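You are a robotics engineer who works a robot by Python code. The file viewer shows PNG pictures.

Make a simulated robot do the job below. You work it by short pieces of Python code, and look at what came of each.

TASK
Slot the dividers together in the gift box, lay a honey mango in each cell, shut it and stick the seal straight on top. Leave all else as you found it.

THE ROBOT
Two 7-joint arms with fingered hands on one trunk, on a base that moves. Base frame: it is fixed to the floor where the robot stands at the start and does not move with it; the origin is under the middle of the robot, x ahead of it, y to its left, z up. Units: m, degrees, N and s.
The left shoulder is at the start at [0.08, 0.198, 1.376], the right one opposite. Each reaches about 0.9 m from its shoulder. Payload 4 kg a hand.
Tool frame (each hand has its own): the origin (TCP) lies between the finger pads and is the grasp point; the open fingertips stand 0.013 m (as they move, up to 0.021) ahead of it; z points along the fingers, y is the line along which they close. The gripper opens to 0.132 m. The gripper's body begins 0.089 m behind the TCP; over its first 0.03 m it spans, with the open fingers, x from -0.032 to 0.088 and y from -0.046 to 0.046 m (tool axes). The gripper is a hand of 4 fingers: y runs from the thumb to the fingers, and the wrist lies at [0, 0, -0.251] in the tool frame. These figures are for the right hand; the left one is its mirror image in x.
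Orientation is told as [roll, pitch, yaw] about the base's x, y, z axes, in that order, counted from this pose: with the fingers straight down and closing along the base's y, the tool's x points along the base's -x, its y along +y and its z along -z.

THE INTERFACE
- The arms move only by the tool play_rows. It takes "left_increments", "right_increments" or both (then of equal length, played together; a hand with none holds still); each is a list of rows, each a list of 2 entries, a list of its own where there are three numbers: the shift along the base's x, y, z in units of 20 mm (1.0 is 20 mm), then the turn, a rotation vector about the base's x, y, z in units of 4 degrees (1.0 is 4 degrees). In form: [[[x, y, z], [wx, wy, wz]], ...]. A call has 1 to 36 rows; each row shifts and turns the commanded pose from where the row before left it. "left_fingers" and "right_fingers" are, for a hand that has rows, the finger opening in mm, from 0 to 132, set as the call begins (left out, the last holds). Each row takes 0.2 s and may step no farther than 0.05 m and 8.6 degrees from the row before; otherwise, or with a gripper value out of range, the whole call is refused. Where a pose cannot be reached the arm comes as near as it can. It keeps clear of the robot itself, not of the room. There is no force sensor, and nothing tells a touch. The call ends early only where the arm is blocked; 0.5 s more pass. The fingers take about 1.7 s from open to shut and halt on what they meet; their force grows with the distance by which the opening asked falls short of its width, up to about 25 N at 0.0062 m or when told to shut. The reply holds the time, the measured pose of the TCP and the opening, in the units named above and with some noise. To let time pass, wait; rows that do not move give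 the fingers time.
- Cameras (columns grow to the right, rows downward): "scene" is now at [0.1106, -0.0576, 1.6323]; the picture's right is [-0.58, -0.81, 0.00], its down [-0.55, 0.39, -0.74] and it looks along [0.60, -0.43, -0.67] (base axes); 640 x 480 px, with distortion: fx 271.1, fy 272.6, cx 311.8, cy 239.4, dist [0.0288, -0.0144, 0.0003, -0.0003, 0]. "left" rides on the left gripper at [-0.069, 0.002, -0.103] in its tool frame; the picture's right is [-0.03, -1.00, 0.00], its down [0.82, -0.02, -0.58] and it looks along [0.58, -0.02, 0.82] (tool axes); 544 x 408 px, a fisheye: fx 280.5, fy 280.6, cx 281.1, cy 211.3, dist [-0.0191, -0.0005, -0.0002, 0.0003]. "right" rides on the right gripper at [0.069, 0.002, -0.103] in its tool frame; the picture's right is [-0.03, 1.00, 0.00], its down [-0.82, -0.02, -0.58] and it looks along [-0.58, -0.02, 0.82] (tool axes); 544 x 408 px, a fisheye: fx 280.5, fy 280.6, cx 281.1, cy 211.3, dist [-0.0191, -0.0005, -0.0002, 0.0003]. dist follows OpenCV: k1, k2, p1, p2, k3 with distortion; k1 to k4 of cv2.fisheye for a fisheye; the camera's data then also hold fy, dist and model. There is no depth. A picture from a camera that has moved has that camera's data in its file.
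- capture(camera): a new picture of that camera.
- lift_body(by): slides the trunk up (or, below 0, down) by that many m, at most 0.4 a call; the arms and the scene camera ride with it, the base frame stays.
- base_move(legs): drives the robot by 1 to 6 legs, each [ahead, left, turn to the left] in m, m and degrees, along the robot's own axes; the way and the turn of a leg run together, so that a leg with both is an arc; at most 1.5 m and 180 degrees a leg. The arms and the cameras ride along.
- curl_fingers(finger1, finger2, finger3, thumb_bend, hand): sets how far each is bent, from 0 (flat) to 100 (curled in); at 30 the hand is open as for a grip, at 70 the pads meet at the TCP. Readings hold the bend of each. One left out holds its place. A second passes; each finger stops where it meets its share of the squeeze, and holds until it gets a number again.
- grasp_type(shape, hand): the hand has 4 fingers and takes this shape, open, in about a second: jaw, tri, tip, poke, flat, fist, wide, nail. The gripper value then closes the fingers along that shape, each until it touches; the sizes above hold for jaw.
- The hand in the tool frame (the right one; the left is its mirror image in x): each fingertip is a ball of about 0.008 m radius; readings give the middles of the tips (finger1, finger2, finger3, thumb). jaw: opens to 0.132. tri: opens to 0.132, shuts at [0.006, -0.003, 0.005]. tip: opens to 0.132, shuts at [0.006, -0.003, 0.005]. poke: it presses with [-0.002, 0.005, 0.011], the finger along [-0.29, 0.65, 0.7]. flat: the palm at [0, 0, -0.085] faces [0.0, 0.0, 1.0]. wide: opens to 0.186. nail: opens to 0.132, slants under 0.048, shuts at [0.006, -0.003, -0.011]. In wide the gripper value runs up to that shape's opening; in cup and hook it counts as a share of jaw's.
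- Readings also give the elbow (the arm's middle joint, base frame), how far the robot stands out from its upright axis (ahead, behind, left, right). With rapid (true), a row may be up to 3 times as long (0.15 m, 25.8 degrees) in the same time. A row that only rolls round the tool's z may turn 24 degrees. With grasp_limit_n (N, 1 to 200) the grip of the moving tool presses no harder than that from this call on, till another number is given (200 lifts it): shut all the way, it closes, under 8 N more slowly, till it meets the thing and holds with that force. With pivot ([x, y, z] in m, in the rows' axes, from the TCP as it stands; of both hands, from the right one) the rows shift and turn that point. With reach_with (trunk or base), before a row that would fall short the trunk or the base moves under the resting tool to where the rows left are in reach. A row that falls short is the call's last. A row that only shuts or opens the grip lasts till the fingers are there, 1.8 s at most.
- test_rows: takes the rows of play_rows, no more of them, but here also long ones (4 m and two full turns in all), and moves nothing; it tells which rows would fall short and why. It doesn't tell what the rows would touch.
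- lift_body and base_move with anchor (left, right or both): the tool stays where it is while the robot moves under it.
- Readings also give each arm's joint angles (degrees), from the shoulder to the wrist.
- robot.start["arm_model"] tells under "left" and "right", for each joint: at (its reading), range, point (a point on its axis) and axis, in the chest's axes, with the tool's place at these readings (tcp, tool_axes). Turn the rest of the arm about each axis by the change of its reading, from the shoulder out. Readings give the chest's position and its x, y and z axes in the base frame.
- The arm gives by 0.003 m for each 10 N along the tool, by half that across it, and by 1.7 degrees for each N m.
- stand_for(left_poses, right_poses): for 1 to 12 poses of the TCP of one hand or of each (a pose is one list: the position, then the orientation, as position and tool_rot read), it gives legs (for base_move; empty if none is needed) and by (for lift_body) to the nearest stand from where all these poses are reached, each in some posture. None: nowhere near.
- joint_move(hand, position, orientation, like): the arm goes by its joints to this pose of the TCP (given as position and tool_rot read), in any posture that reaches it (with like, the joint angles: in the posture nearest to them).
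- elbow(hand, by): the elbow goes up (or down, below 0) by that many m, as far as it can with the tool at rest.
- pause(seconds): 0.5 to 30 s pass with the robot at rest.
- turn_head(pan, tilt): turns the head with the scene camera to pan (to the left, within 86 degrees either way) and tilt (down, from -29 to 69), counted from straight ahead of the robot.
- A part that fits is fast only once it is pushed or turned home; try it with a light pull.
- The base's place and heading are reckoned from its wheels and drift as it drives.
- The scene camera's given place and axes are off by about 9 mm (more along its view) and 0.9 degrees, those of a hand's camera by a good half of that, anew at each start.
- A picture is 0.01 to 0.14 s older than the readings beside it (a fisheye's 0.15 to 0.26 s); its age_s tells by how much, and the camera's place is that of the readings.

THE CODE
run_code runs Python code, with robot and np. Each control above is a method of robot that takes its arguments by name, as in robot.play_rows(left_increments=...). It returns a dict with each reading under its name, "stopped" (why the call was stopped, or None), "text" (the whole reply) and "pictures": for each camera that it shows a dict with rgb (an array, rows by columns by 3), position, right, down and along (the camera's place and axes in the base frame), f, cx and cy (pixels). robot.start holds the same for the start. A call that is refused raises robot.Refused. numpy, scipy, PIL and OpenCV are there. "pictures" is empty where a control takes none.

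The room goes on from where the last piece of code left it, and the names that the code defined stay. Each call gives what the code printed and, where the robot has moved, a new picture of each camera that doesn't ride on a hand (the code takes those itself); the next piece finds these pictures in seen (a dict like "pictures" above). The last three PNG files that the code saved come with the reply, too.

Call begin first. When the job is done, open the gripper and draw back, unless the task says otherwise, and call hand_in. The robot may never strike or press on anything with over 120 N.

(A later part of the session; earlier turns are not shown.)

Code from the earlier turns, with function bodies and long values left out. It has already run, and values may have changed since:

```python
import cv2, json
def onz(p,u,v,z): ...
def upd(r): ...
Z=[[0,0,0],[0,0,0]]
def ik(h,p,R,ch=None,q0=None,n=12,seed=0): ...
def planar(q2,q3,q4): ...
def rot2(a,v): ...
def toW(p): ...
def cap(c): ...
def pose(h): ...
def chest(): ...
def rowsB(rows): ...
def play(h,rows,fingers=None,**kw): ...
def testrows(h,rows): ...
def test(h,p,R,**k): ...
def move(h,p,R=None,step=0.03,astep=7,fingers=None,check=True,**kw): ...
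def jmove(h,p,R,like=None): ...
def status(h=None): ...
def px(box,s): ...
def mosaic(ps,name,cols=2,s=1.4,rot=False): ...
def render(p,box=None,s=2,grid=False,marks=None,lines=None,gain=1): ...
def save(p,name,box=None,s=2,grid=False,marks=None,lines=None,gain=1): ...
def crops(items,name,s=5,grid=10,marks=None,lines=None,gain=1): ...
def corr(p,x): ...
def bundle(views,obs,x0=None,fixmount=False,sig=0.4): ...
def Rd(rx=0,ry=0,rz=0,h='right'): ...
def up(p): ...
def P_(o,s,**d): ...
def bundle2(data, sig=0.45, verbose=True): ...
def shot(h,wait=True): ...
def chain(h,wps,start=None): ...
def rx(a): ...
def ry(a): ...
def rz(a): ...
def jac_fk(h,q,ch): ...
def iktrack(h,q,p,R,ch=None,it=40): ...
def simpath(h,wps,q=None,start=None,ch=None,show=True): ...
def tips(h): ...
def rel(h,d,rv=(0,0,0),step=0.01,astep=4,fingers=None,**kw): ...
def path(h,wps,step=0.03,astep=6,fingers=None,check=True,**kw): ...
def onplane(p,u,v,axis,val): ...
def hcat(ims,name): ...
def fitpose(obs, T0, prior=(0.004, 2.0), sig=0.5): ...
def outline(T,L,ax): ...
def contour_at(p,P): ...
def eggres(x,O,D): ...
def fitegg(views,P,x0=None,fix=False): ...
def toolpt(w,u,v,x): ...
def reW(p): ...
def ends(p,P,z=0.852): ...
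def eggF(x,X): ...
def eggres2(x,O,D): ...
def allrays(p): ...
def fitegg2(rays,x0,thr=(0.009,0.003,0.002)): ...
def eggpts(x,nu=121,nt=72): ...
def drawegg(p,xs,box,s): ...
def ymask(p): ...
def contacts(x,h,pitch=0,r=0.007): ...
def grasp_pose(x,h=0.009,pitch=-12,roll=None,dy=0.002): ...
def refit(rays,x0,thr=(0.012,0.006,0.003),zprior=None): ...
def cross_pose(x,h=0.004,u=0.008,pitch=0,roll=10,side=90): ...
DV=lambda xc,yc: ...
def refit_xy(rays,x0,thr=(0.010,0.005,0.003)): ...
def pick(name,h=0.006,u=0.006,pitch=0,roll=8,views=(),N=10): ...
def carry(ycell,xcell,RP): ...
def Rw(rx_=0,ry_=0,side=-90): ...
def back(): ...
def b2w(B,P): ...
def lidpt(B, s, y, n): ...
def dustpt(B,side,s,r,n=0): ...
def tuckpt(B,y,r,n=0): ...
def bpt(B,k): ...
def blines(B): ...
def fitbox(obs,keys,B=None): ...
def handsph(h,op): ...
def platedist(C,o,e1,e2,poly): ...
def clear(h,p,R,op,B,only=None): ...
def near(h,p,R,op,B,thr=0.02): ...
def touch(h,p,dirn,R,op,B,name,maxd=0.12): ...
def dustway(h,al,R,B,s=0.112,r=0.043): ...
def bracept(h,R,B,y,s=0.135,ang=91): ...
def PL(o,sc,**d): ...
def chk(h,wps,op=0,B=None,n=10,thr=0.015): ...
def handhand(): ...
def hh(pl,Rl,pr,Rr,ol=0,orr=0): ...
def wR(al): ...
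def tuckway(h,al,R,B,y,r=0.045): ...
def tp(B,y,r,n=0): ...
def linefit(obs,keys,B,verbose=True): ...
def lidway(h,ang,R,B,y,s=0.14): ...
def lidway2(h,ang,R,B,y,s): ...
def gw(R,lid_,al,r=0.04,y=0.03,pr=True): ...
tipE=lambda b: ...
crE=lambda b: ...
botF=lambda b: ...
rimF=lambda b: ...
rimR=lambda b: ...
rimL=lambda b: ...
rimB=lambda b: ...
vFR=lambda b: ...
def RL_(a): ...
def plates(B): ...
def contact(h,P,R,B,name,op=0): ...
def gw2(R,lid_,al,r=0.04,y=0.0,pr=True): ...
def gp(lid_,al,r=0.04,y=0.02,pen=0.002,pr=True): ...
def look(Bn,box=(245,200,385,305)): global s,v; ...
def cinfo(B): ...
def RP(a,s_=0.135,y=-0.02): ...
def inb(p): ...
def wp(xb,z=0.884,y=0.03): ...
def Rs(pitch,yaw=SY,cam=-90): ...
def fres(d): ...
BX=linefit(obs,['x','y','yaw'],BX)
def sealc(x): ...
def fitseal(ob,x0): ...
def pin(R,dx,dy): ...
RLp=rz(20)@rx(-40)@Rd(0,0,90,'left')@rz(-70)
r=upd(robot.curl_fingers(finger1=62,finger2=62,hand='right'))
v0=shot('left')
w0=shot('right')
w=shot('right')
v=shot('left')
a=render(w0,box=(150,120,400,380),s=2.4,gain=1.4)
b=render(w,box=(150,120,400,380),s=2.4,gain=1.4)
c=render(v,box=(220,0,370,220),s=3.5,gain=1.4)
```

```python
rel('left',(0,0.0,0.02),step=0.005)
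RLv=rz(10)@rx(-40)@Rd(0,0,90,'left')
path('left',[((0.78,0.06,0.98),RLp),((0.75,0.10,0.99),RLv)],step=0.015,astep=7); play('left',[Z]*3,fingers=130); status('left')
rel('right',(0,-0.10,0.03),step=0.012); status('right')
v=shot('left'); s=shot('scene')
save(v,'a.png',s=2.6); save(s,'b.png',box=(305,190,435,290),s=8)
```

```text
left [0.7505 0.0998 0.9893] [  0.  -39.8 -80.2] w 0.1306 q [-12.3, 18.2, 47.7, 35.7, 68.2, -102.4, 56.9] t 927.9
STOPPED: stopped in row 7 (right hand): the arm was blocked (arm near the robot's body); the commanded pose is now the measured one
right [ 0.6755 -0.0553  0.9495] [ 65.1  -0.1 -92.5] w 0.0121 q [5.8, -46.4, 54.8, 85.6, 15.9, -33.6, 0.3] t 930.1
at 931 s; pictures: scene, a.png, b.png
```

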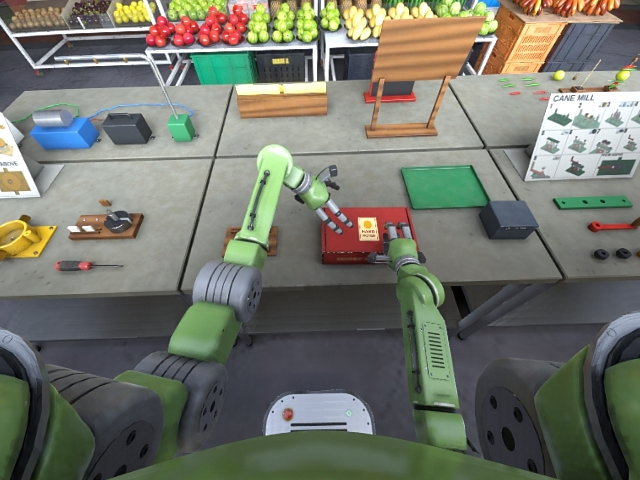

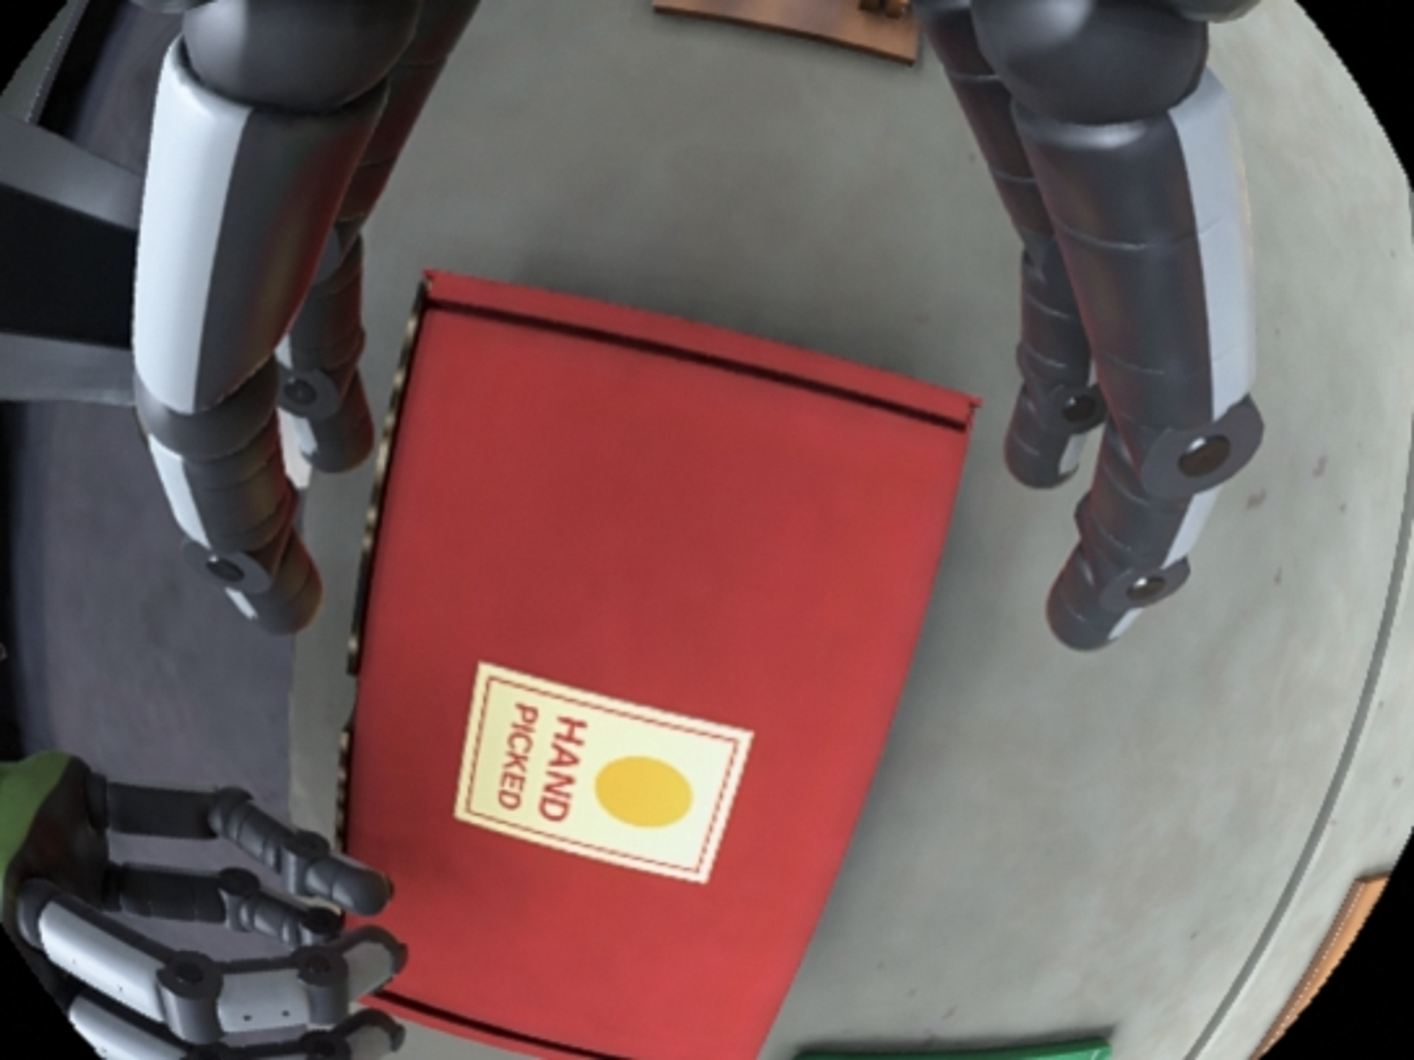

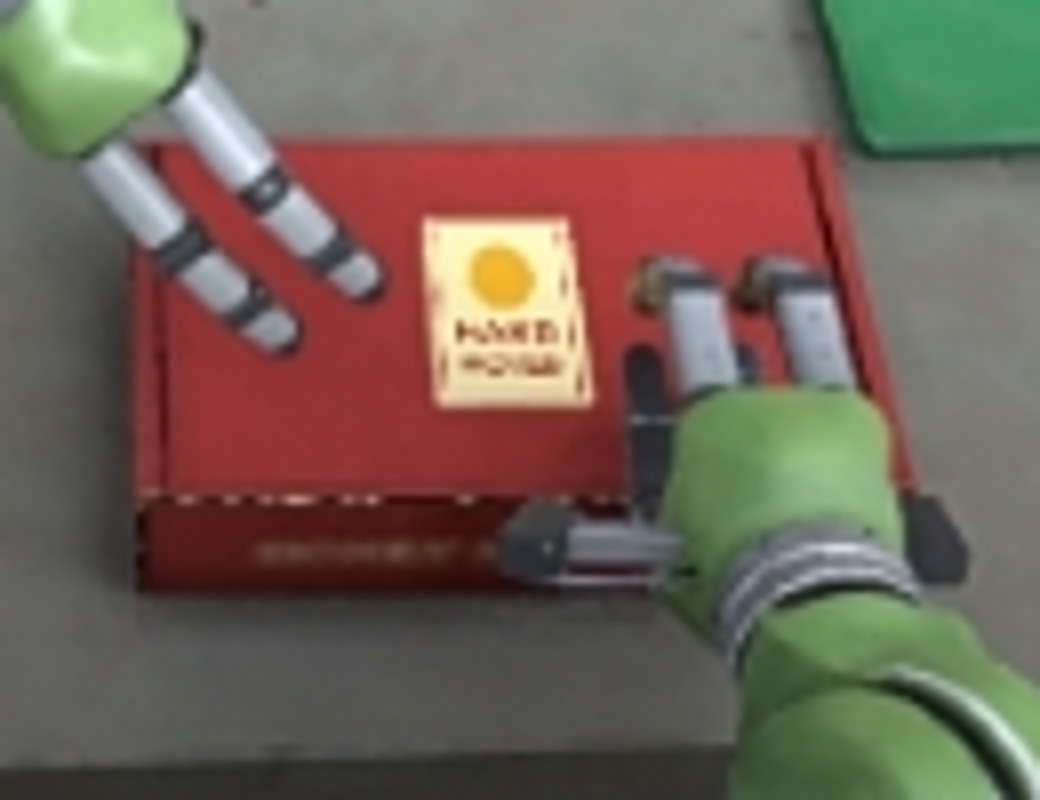

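```python
fv=px((0,0),2.6)
def meas(v,seal,back,front,left,z=0.8958):
    S={k:onz(v,*fv(*q),z) for k,q in seal.items()}
    Bk=[onz(v,*fv(*q),z) for q in back];Fr=[onz(v,*fv(*q),z) for q in front];Lf=[onz(v,*fv(*q),0.894) for q in left]
    ang=lambda d:np.degrees(np.arctan2(d[1],d[0]))
    print('seal long',ang(S['farL']-S['nearL']),ang(S['farR']-S['nearR']),'short',ang(S['farL']-S['farR'])-90,ang(S['nearL']-S['nearR'])-90)
    print('size',np.linalg.norm(S['farL']-S['nearL']),np.linalg.norm(S['farL']-S['farR']))
    print('box back',ang(Bk[0]-Bk[-1])-90,'front',ang(Fr[0]-Fr[-1])-90,'left',ang(Lf[-1]-Lf[0]))
    c=np.mean(list(S.values()),0);print('centre',c,'in box',rz(-BX['yaw'])@(c-[BX['x'],BX['y'],0]));return c
SC=meas(v,dict(farL=(754,732),farR=(706,883),nearL=(479,661),nearR=(454,818)),[(969,435),(757,1055)],[(425,312),(346,840)],[(432,270),(975,399)])
```

```text
seal long -3.284018627704664 -3.235688878403332 short -2.926441588711512 -2.5754274374319834
size 0.08948191418675104 0.05971678885233199
box back -2.4069025209559243 front -2.1378931875217404 left -2.470627998951562
centre [0.7391 0.0004 0.8958] in box [-0.0874  0.002   0.8958]
at 931 s; pictures: none, as the robot has not moved
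```

```python
path('left',[((0.75,0.20,0.99),RLv)],step=0.02)
Rpz=Rd(0,0,-92.5)
wr=[((0.71,-0.055,0.965),Rs(35,-2.5)),((0.735,-0.02,0.96),Rs(60,-2.5)),((SC[0],SC[1],0.93),Rpz)]
print(testrows('right',chain('right',wr)),chk('right',wr))
path('right',wr,step=0.012,astep=5,fingers=0,grasp_limit_n=15); status('right')
def press(x,depth,hold=5):
    p=b2w(BX,(x,0.002,0))[0]
    path('right',[((p[0],p[1],0.914),Rpz)],step=0.005); z0=pose('right')[0][2]
    rel('right',(0,0,-(z0-0.909)-depth),step=0.0012); play('right',[Z]*hold)
    print('aim %.4f'%(0.909-depth),'got',pose('right')[0].round(4),'tips z',tips('right')[:,2].round(4))
press(-0.0874,0.005)
v=shot('left'); save(v,'a.png',box=(130,150,430,408),s=4,gain=1.3)
```

```text
every row is in reach [{}, {}, {}]
right [0.7377 0.0003 0.9311] [ -0.1   0.  -92.6] w 0.0 q [-2.5, 18.8, 58.4, 16.6, 38.0, -114.7, 42.3] t 937.1
aim 0.9040 got [0.7409 0.001  0.908 ] tips z [0.9024 0.9033 0.903  0.9032]
at 942 s; pictures: scene, a.png
```

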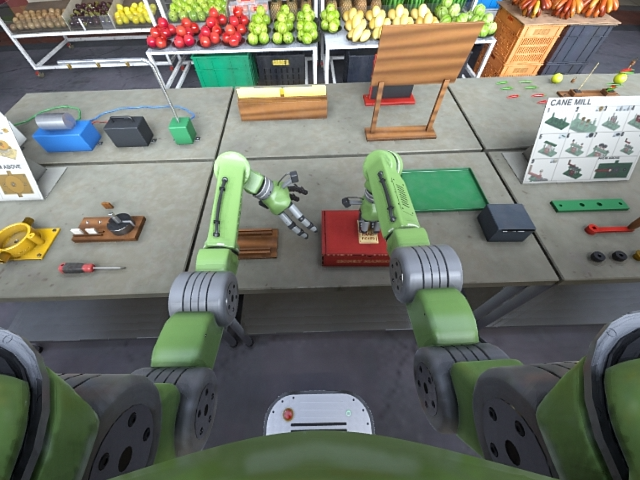

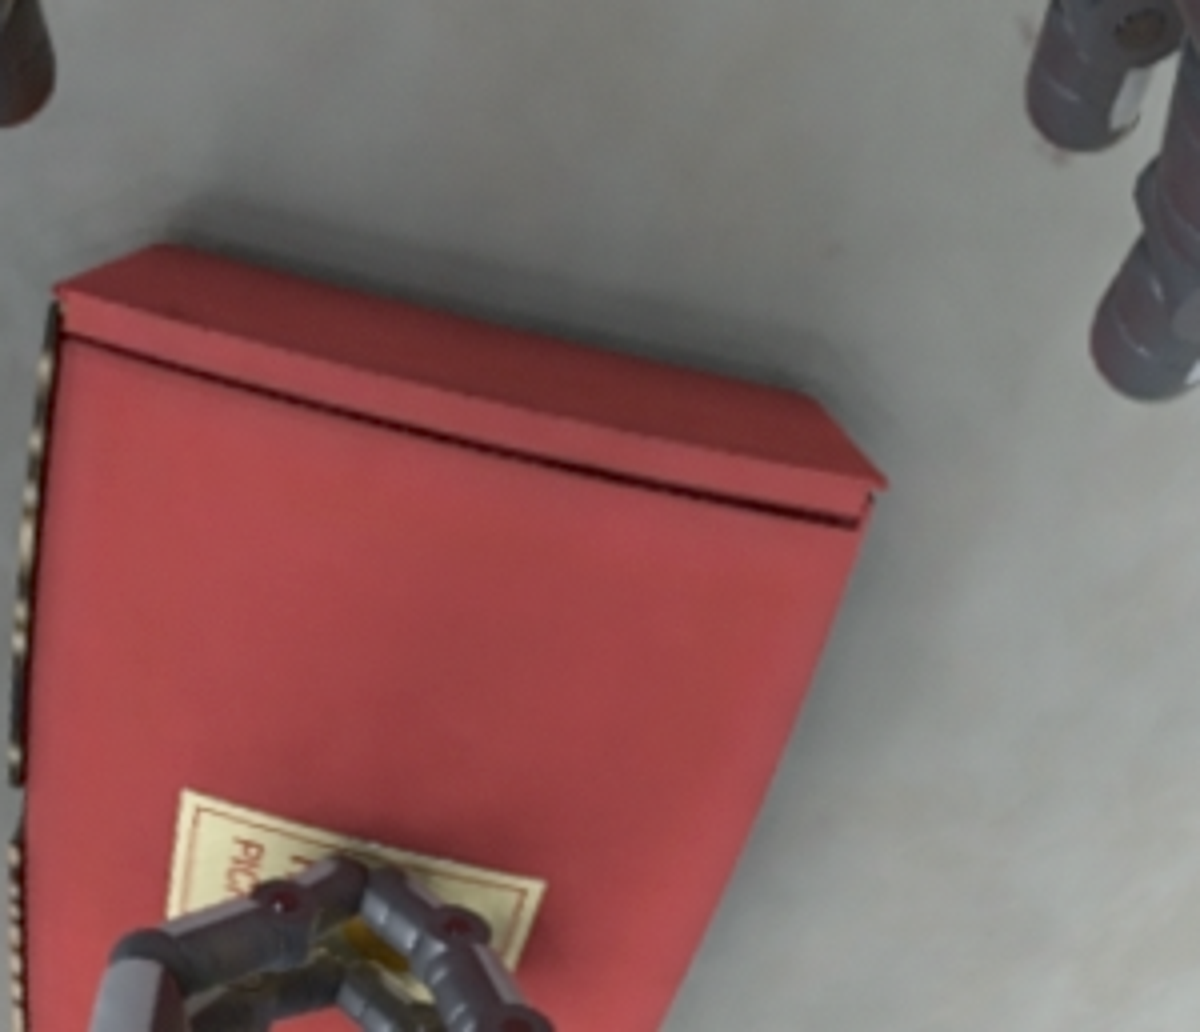

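```python
rel('right',(0,0,0.012),step=0.004)
press(-0.0874-0.028,0.005)
rel('right',(0,0,0.012),step=0.004)
press(-0.0874+0.028,0.005)
rel('right',(0,0,0.012),step=0.004)
path('right',[((0.74,0.0,0.96),Rpz)],step=0.01); play('right',[Z]*3,fingers=130)
w=shot('right'); s=shot('scene')
save(w,'a.png',s=2.6)
```

```text
aim 0.9040 got [0.7119 0.0036 0.9072] tips z [0.9016 0.9025 0.9023 0.9024]
aim 0.9040 got [0.7669 0.0003 0.9079] tips z [0.9023 0.9032 0.9029 0.9031]
at 960 s; pictures: scene, a.png
```

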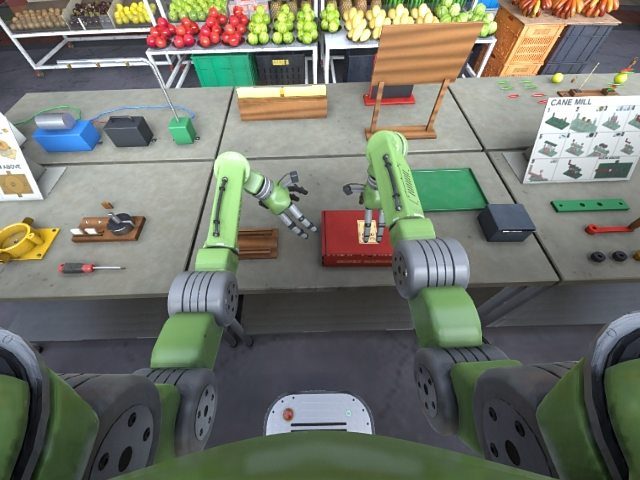

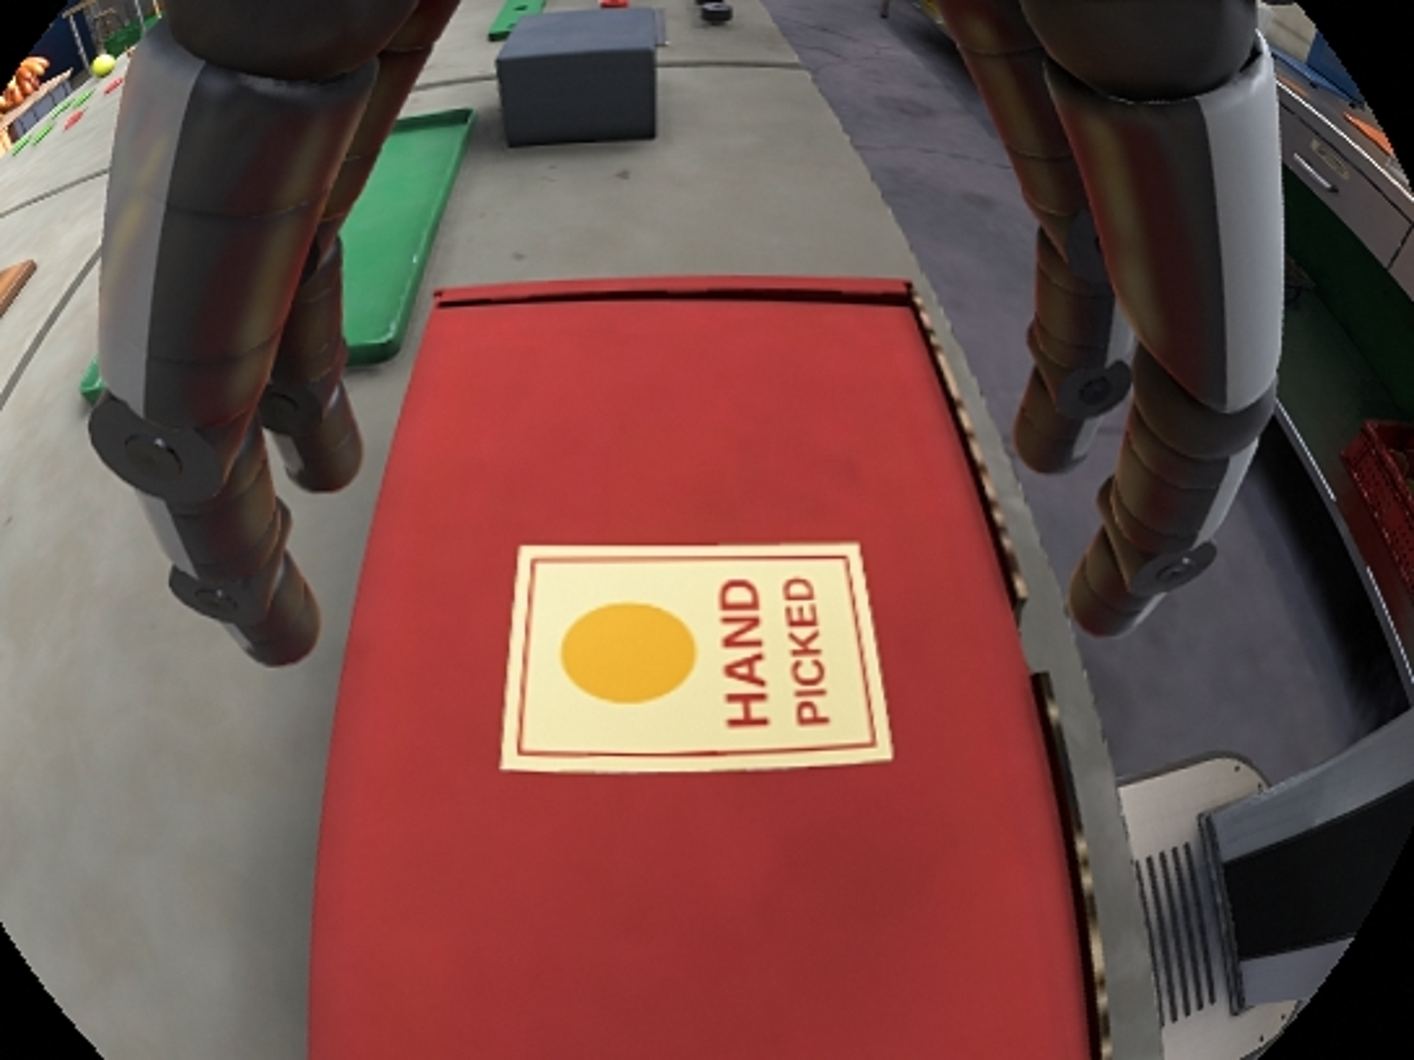

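```python
wA=w
play('right',[Z]*2,fingers=0)
path('right',[((0.739,-0.003,0.914),Rpz)],step=0.006); z0=pose('right')[0][2]
rel('right',(0,0,0.9072-z0),step=0.0012); status('right')
rel('right',(0,0.007,0),step=0.001); status('right')
rel('right',(0,0,0.012),step=0.004)
path('right',[((0.74,0.0,0.96),Rpz)],step=0.01); play('right',[Z]*3,fingers=130)
w=shot('right'); save(w,'a.png',s=2.6)
def sealfit(p):
    im=p['rgb'].astype(int);m=((im[...,0]>170)&(im[...,1]>150)&(im[...,2]>90)&(im[...,0]-im[...,2]>20)).astype(np.uint8)
    m[:190]=0;m[320:]=0;m[:,:180]=0;m[:,360:]=0
    m=cv2.morphologyEx(m,cv2.MORPH_CLOSE,np.ones((5,5),np.uint8))
    c=max(cv2.findContours(m,cv2.RETR_EXTERNAL,cv2.CHAIN_APPROX_NONE)[0],key=cv2.contourArea)[:,0]
    P=np.array([onz(p,u,v_,0.8955)[:2] for u,v_ in c],np.float32)*1000
    return cv2.minAreaRect(P)
print(sealfit(wA));print(sealfit(w))
```

```text
right [ 0.7383 -0.0047  0.9086] [ -0.1   0.1 -92.6] w 0.0 q [-2.0, 19.5, 54.5, 16.0, 35.3, -109.4, 39.1] t 968.4
right [0.7372 0.0025 0.9081] [ -0.1   0.  -92.6] w 0.0 q [-2.7, 19.5, 54.6, 15.9, 35.2, -109.3, 39.7] t 970.1
((738.8145141601562, -1.1898994445800781), (60.220420837402344, 90.0571060180664), 86.73504638671875)
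((739.3638305664062, -1.8741607666015625), (59.772621154785156, 88.79680633544922), 86.9094009399414)
at 975 s; pictures: scene, a.png
```

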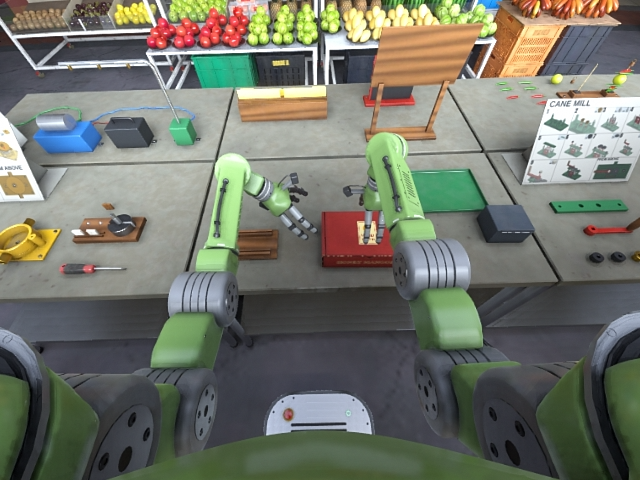

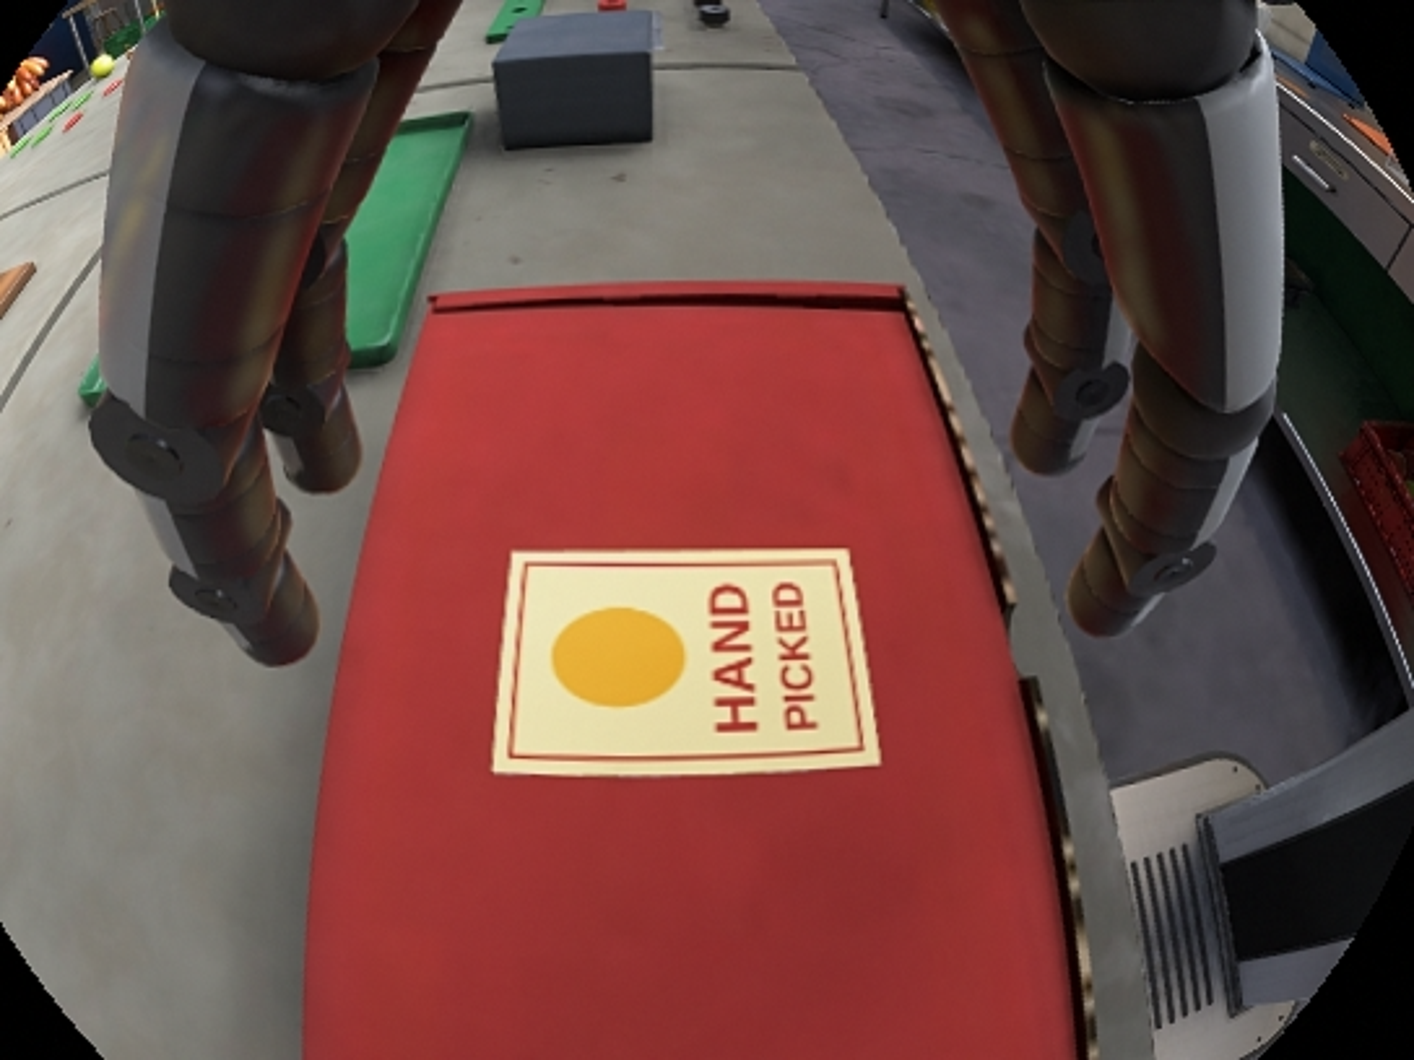

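```python
path('right',[((0.73,-0.05,1.02),Rpz),((0.68,-0.28,1.02),rx(35)@Rd(0,0,-90))],step=0.02,astep=5); status('right')
path('left',[((0.70,0.30,1.0),rz(10)@rx(-55)@Rd(0,0,90,'left'))],step=0.02,astep=5); status('left')
robot.pause(seconds=8)
v=shot('left'); w=shot('right'); s=shot('scene')
a=render(v,box=(120,180,420,408),s=3,gain=1.3); b=render(w,box=(120,180,420,408),s=3,gain=1.3); hcat([a,b],'a.png')
save(s,'b.png',box=(200,150,560,300),s=4.5)
```

```text
right [ 0.6802 -0.2831  1.0192] [  0.1  35.2 -90. ] w 0.1304 q [40.0, 65.8, 13.3, 6.3, 79.9, -137.9, 14.9] t 978.6
left [0.6986 0.2996 1.0023] [ -0.1 -55.3 -79.8] w 0.1306 q [16.2, -2.2, 68.5, 29.8, 97.3, -121.0, 43.4] t 980.1
at 990 s; pictures: scene, a.png, b.png
```

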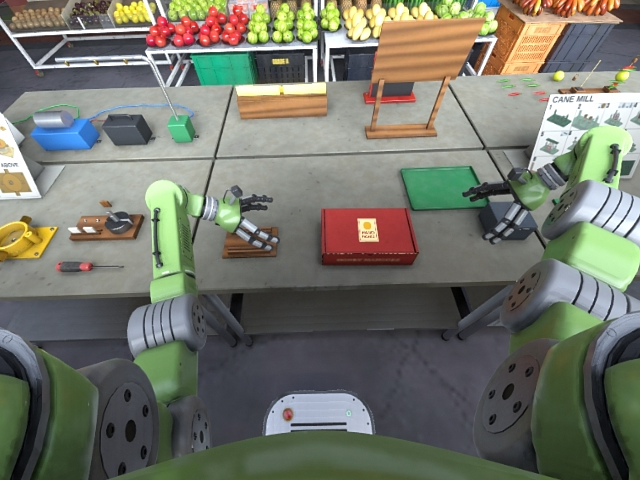

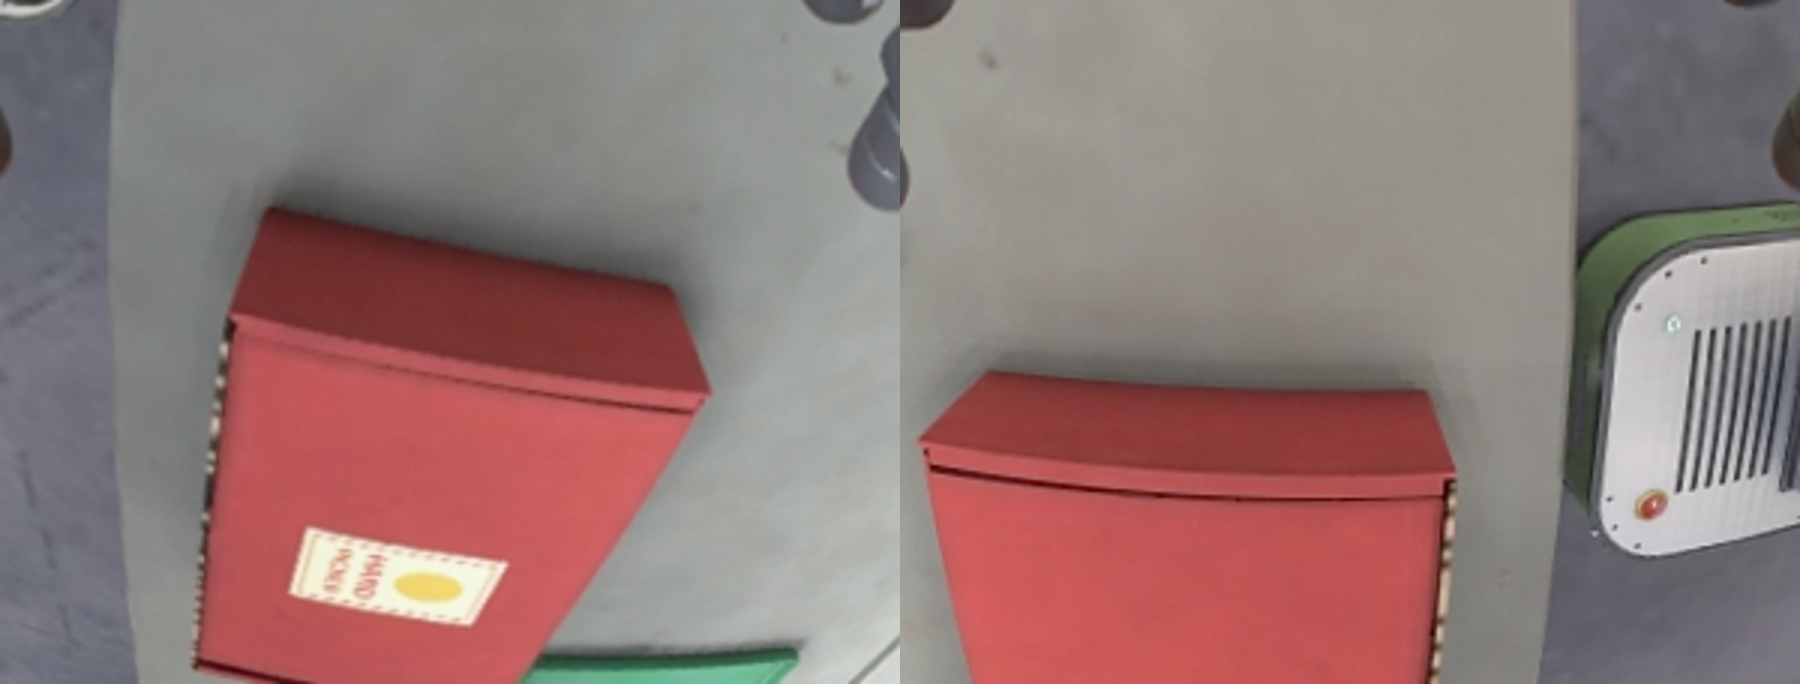

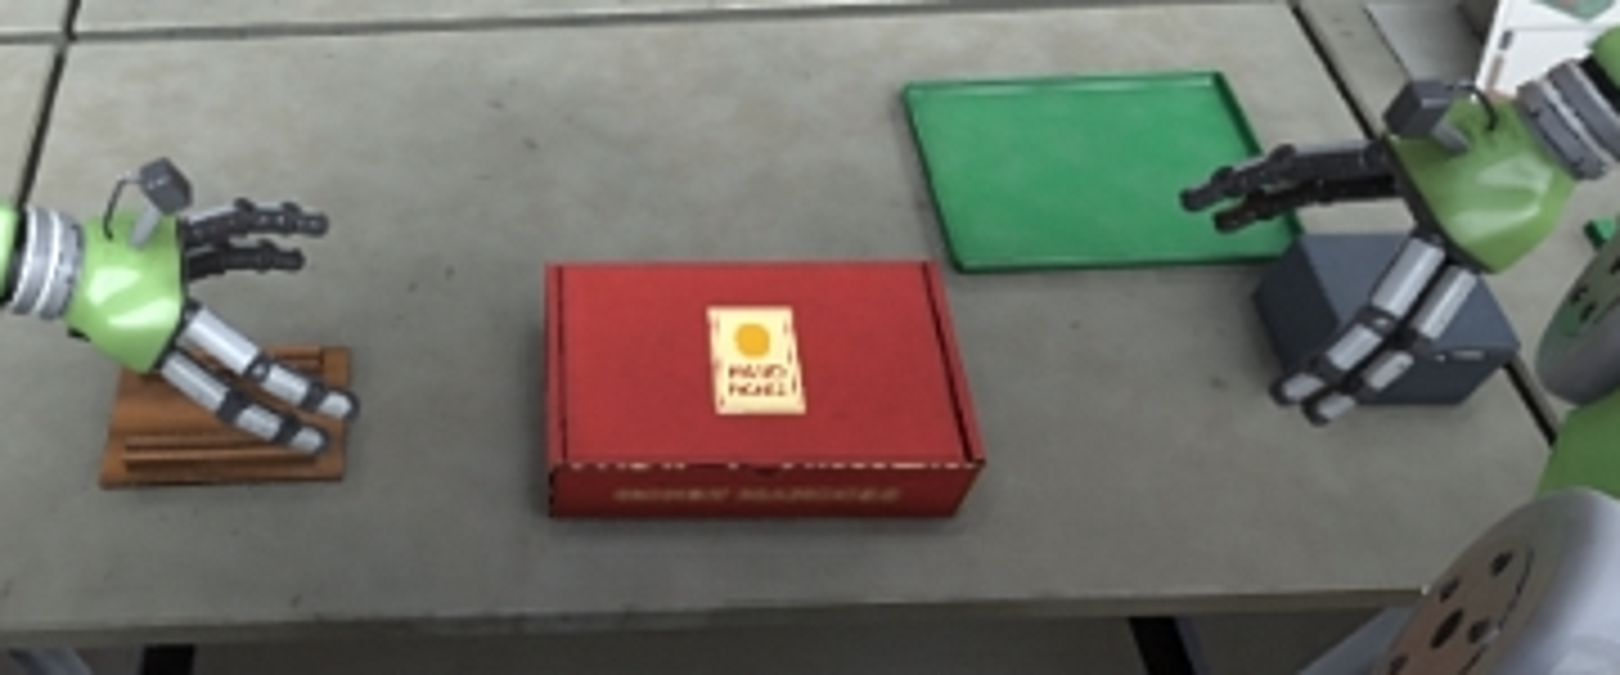

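```python
r=upd(robot.base_move(legs=[[-0.2,0,0]])); print(r['stopped']); status('left'); status('right')
```

```text
None
left [0.4941 0.3    1.0033] [ -0.  -55.2 -80. ] w 0.1306 q [16.2, -2.3, 68.6, 29.8, 97.3, -121.2, 43.6] t 991.8
right [ 0.4754 -0.2797  1.0194] [  0.2  35.3 -90. ] w 0.1304 q [40.1, 66.2, 12.5, 6.6, 79.8, -137.9, 14.9] t 991.8
at 992 s; pictures: scene
```

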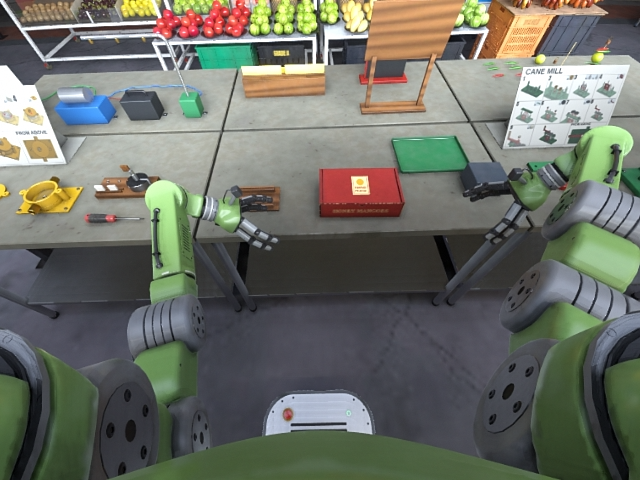

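Request:
hand_in()

```text
Handed in.
```

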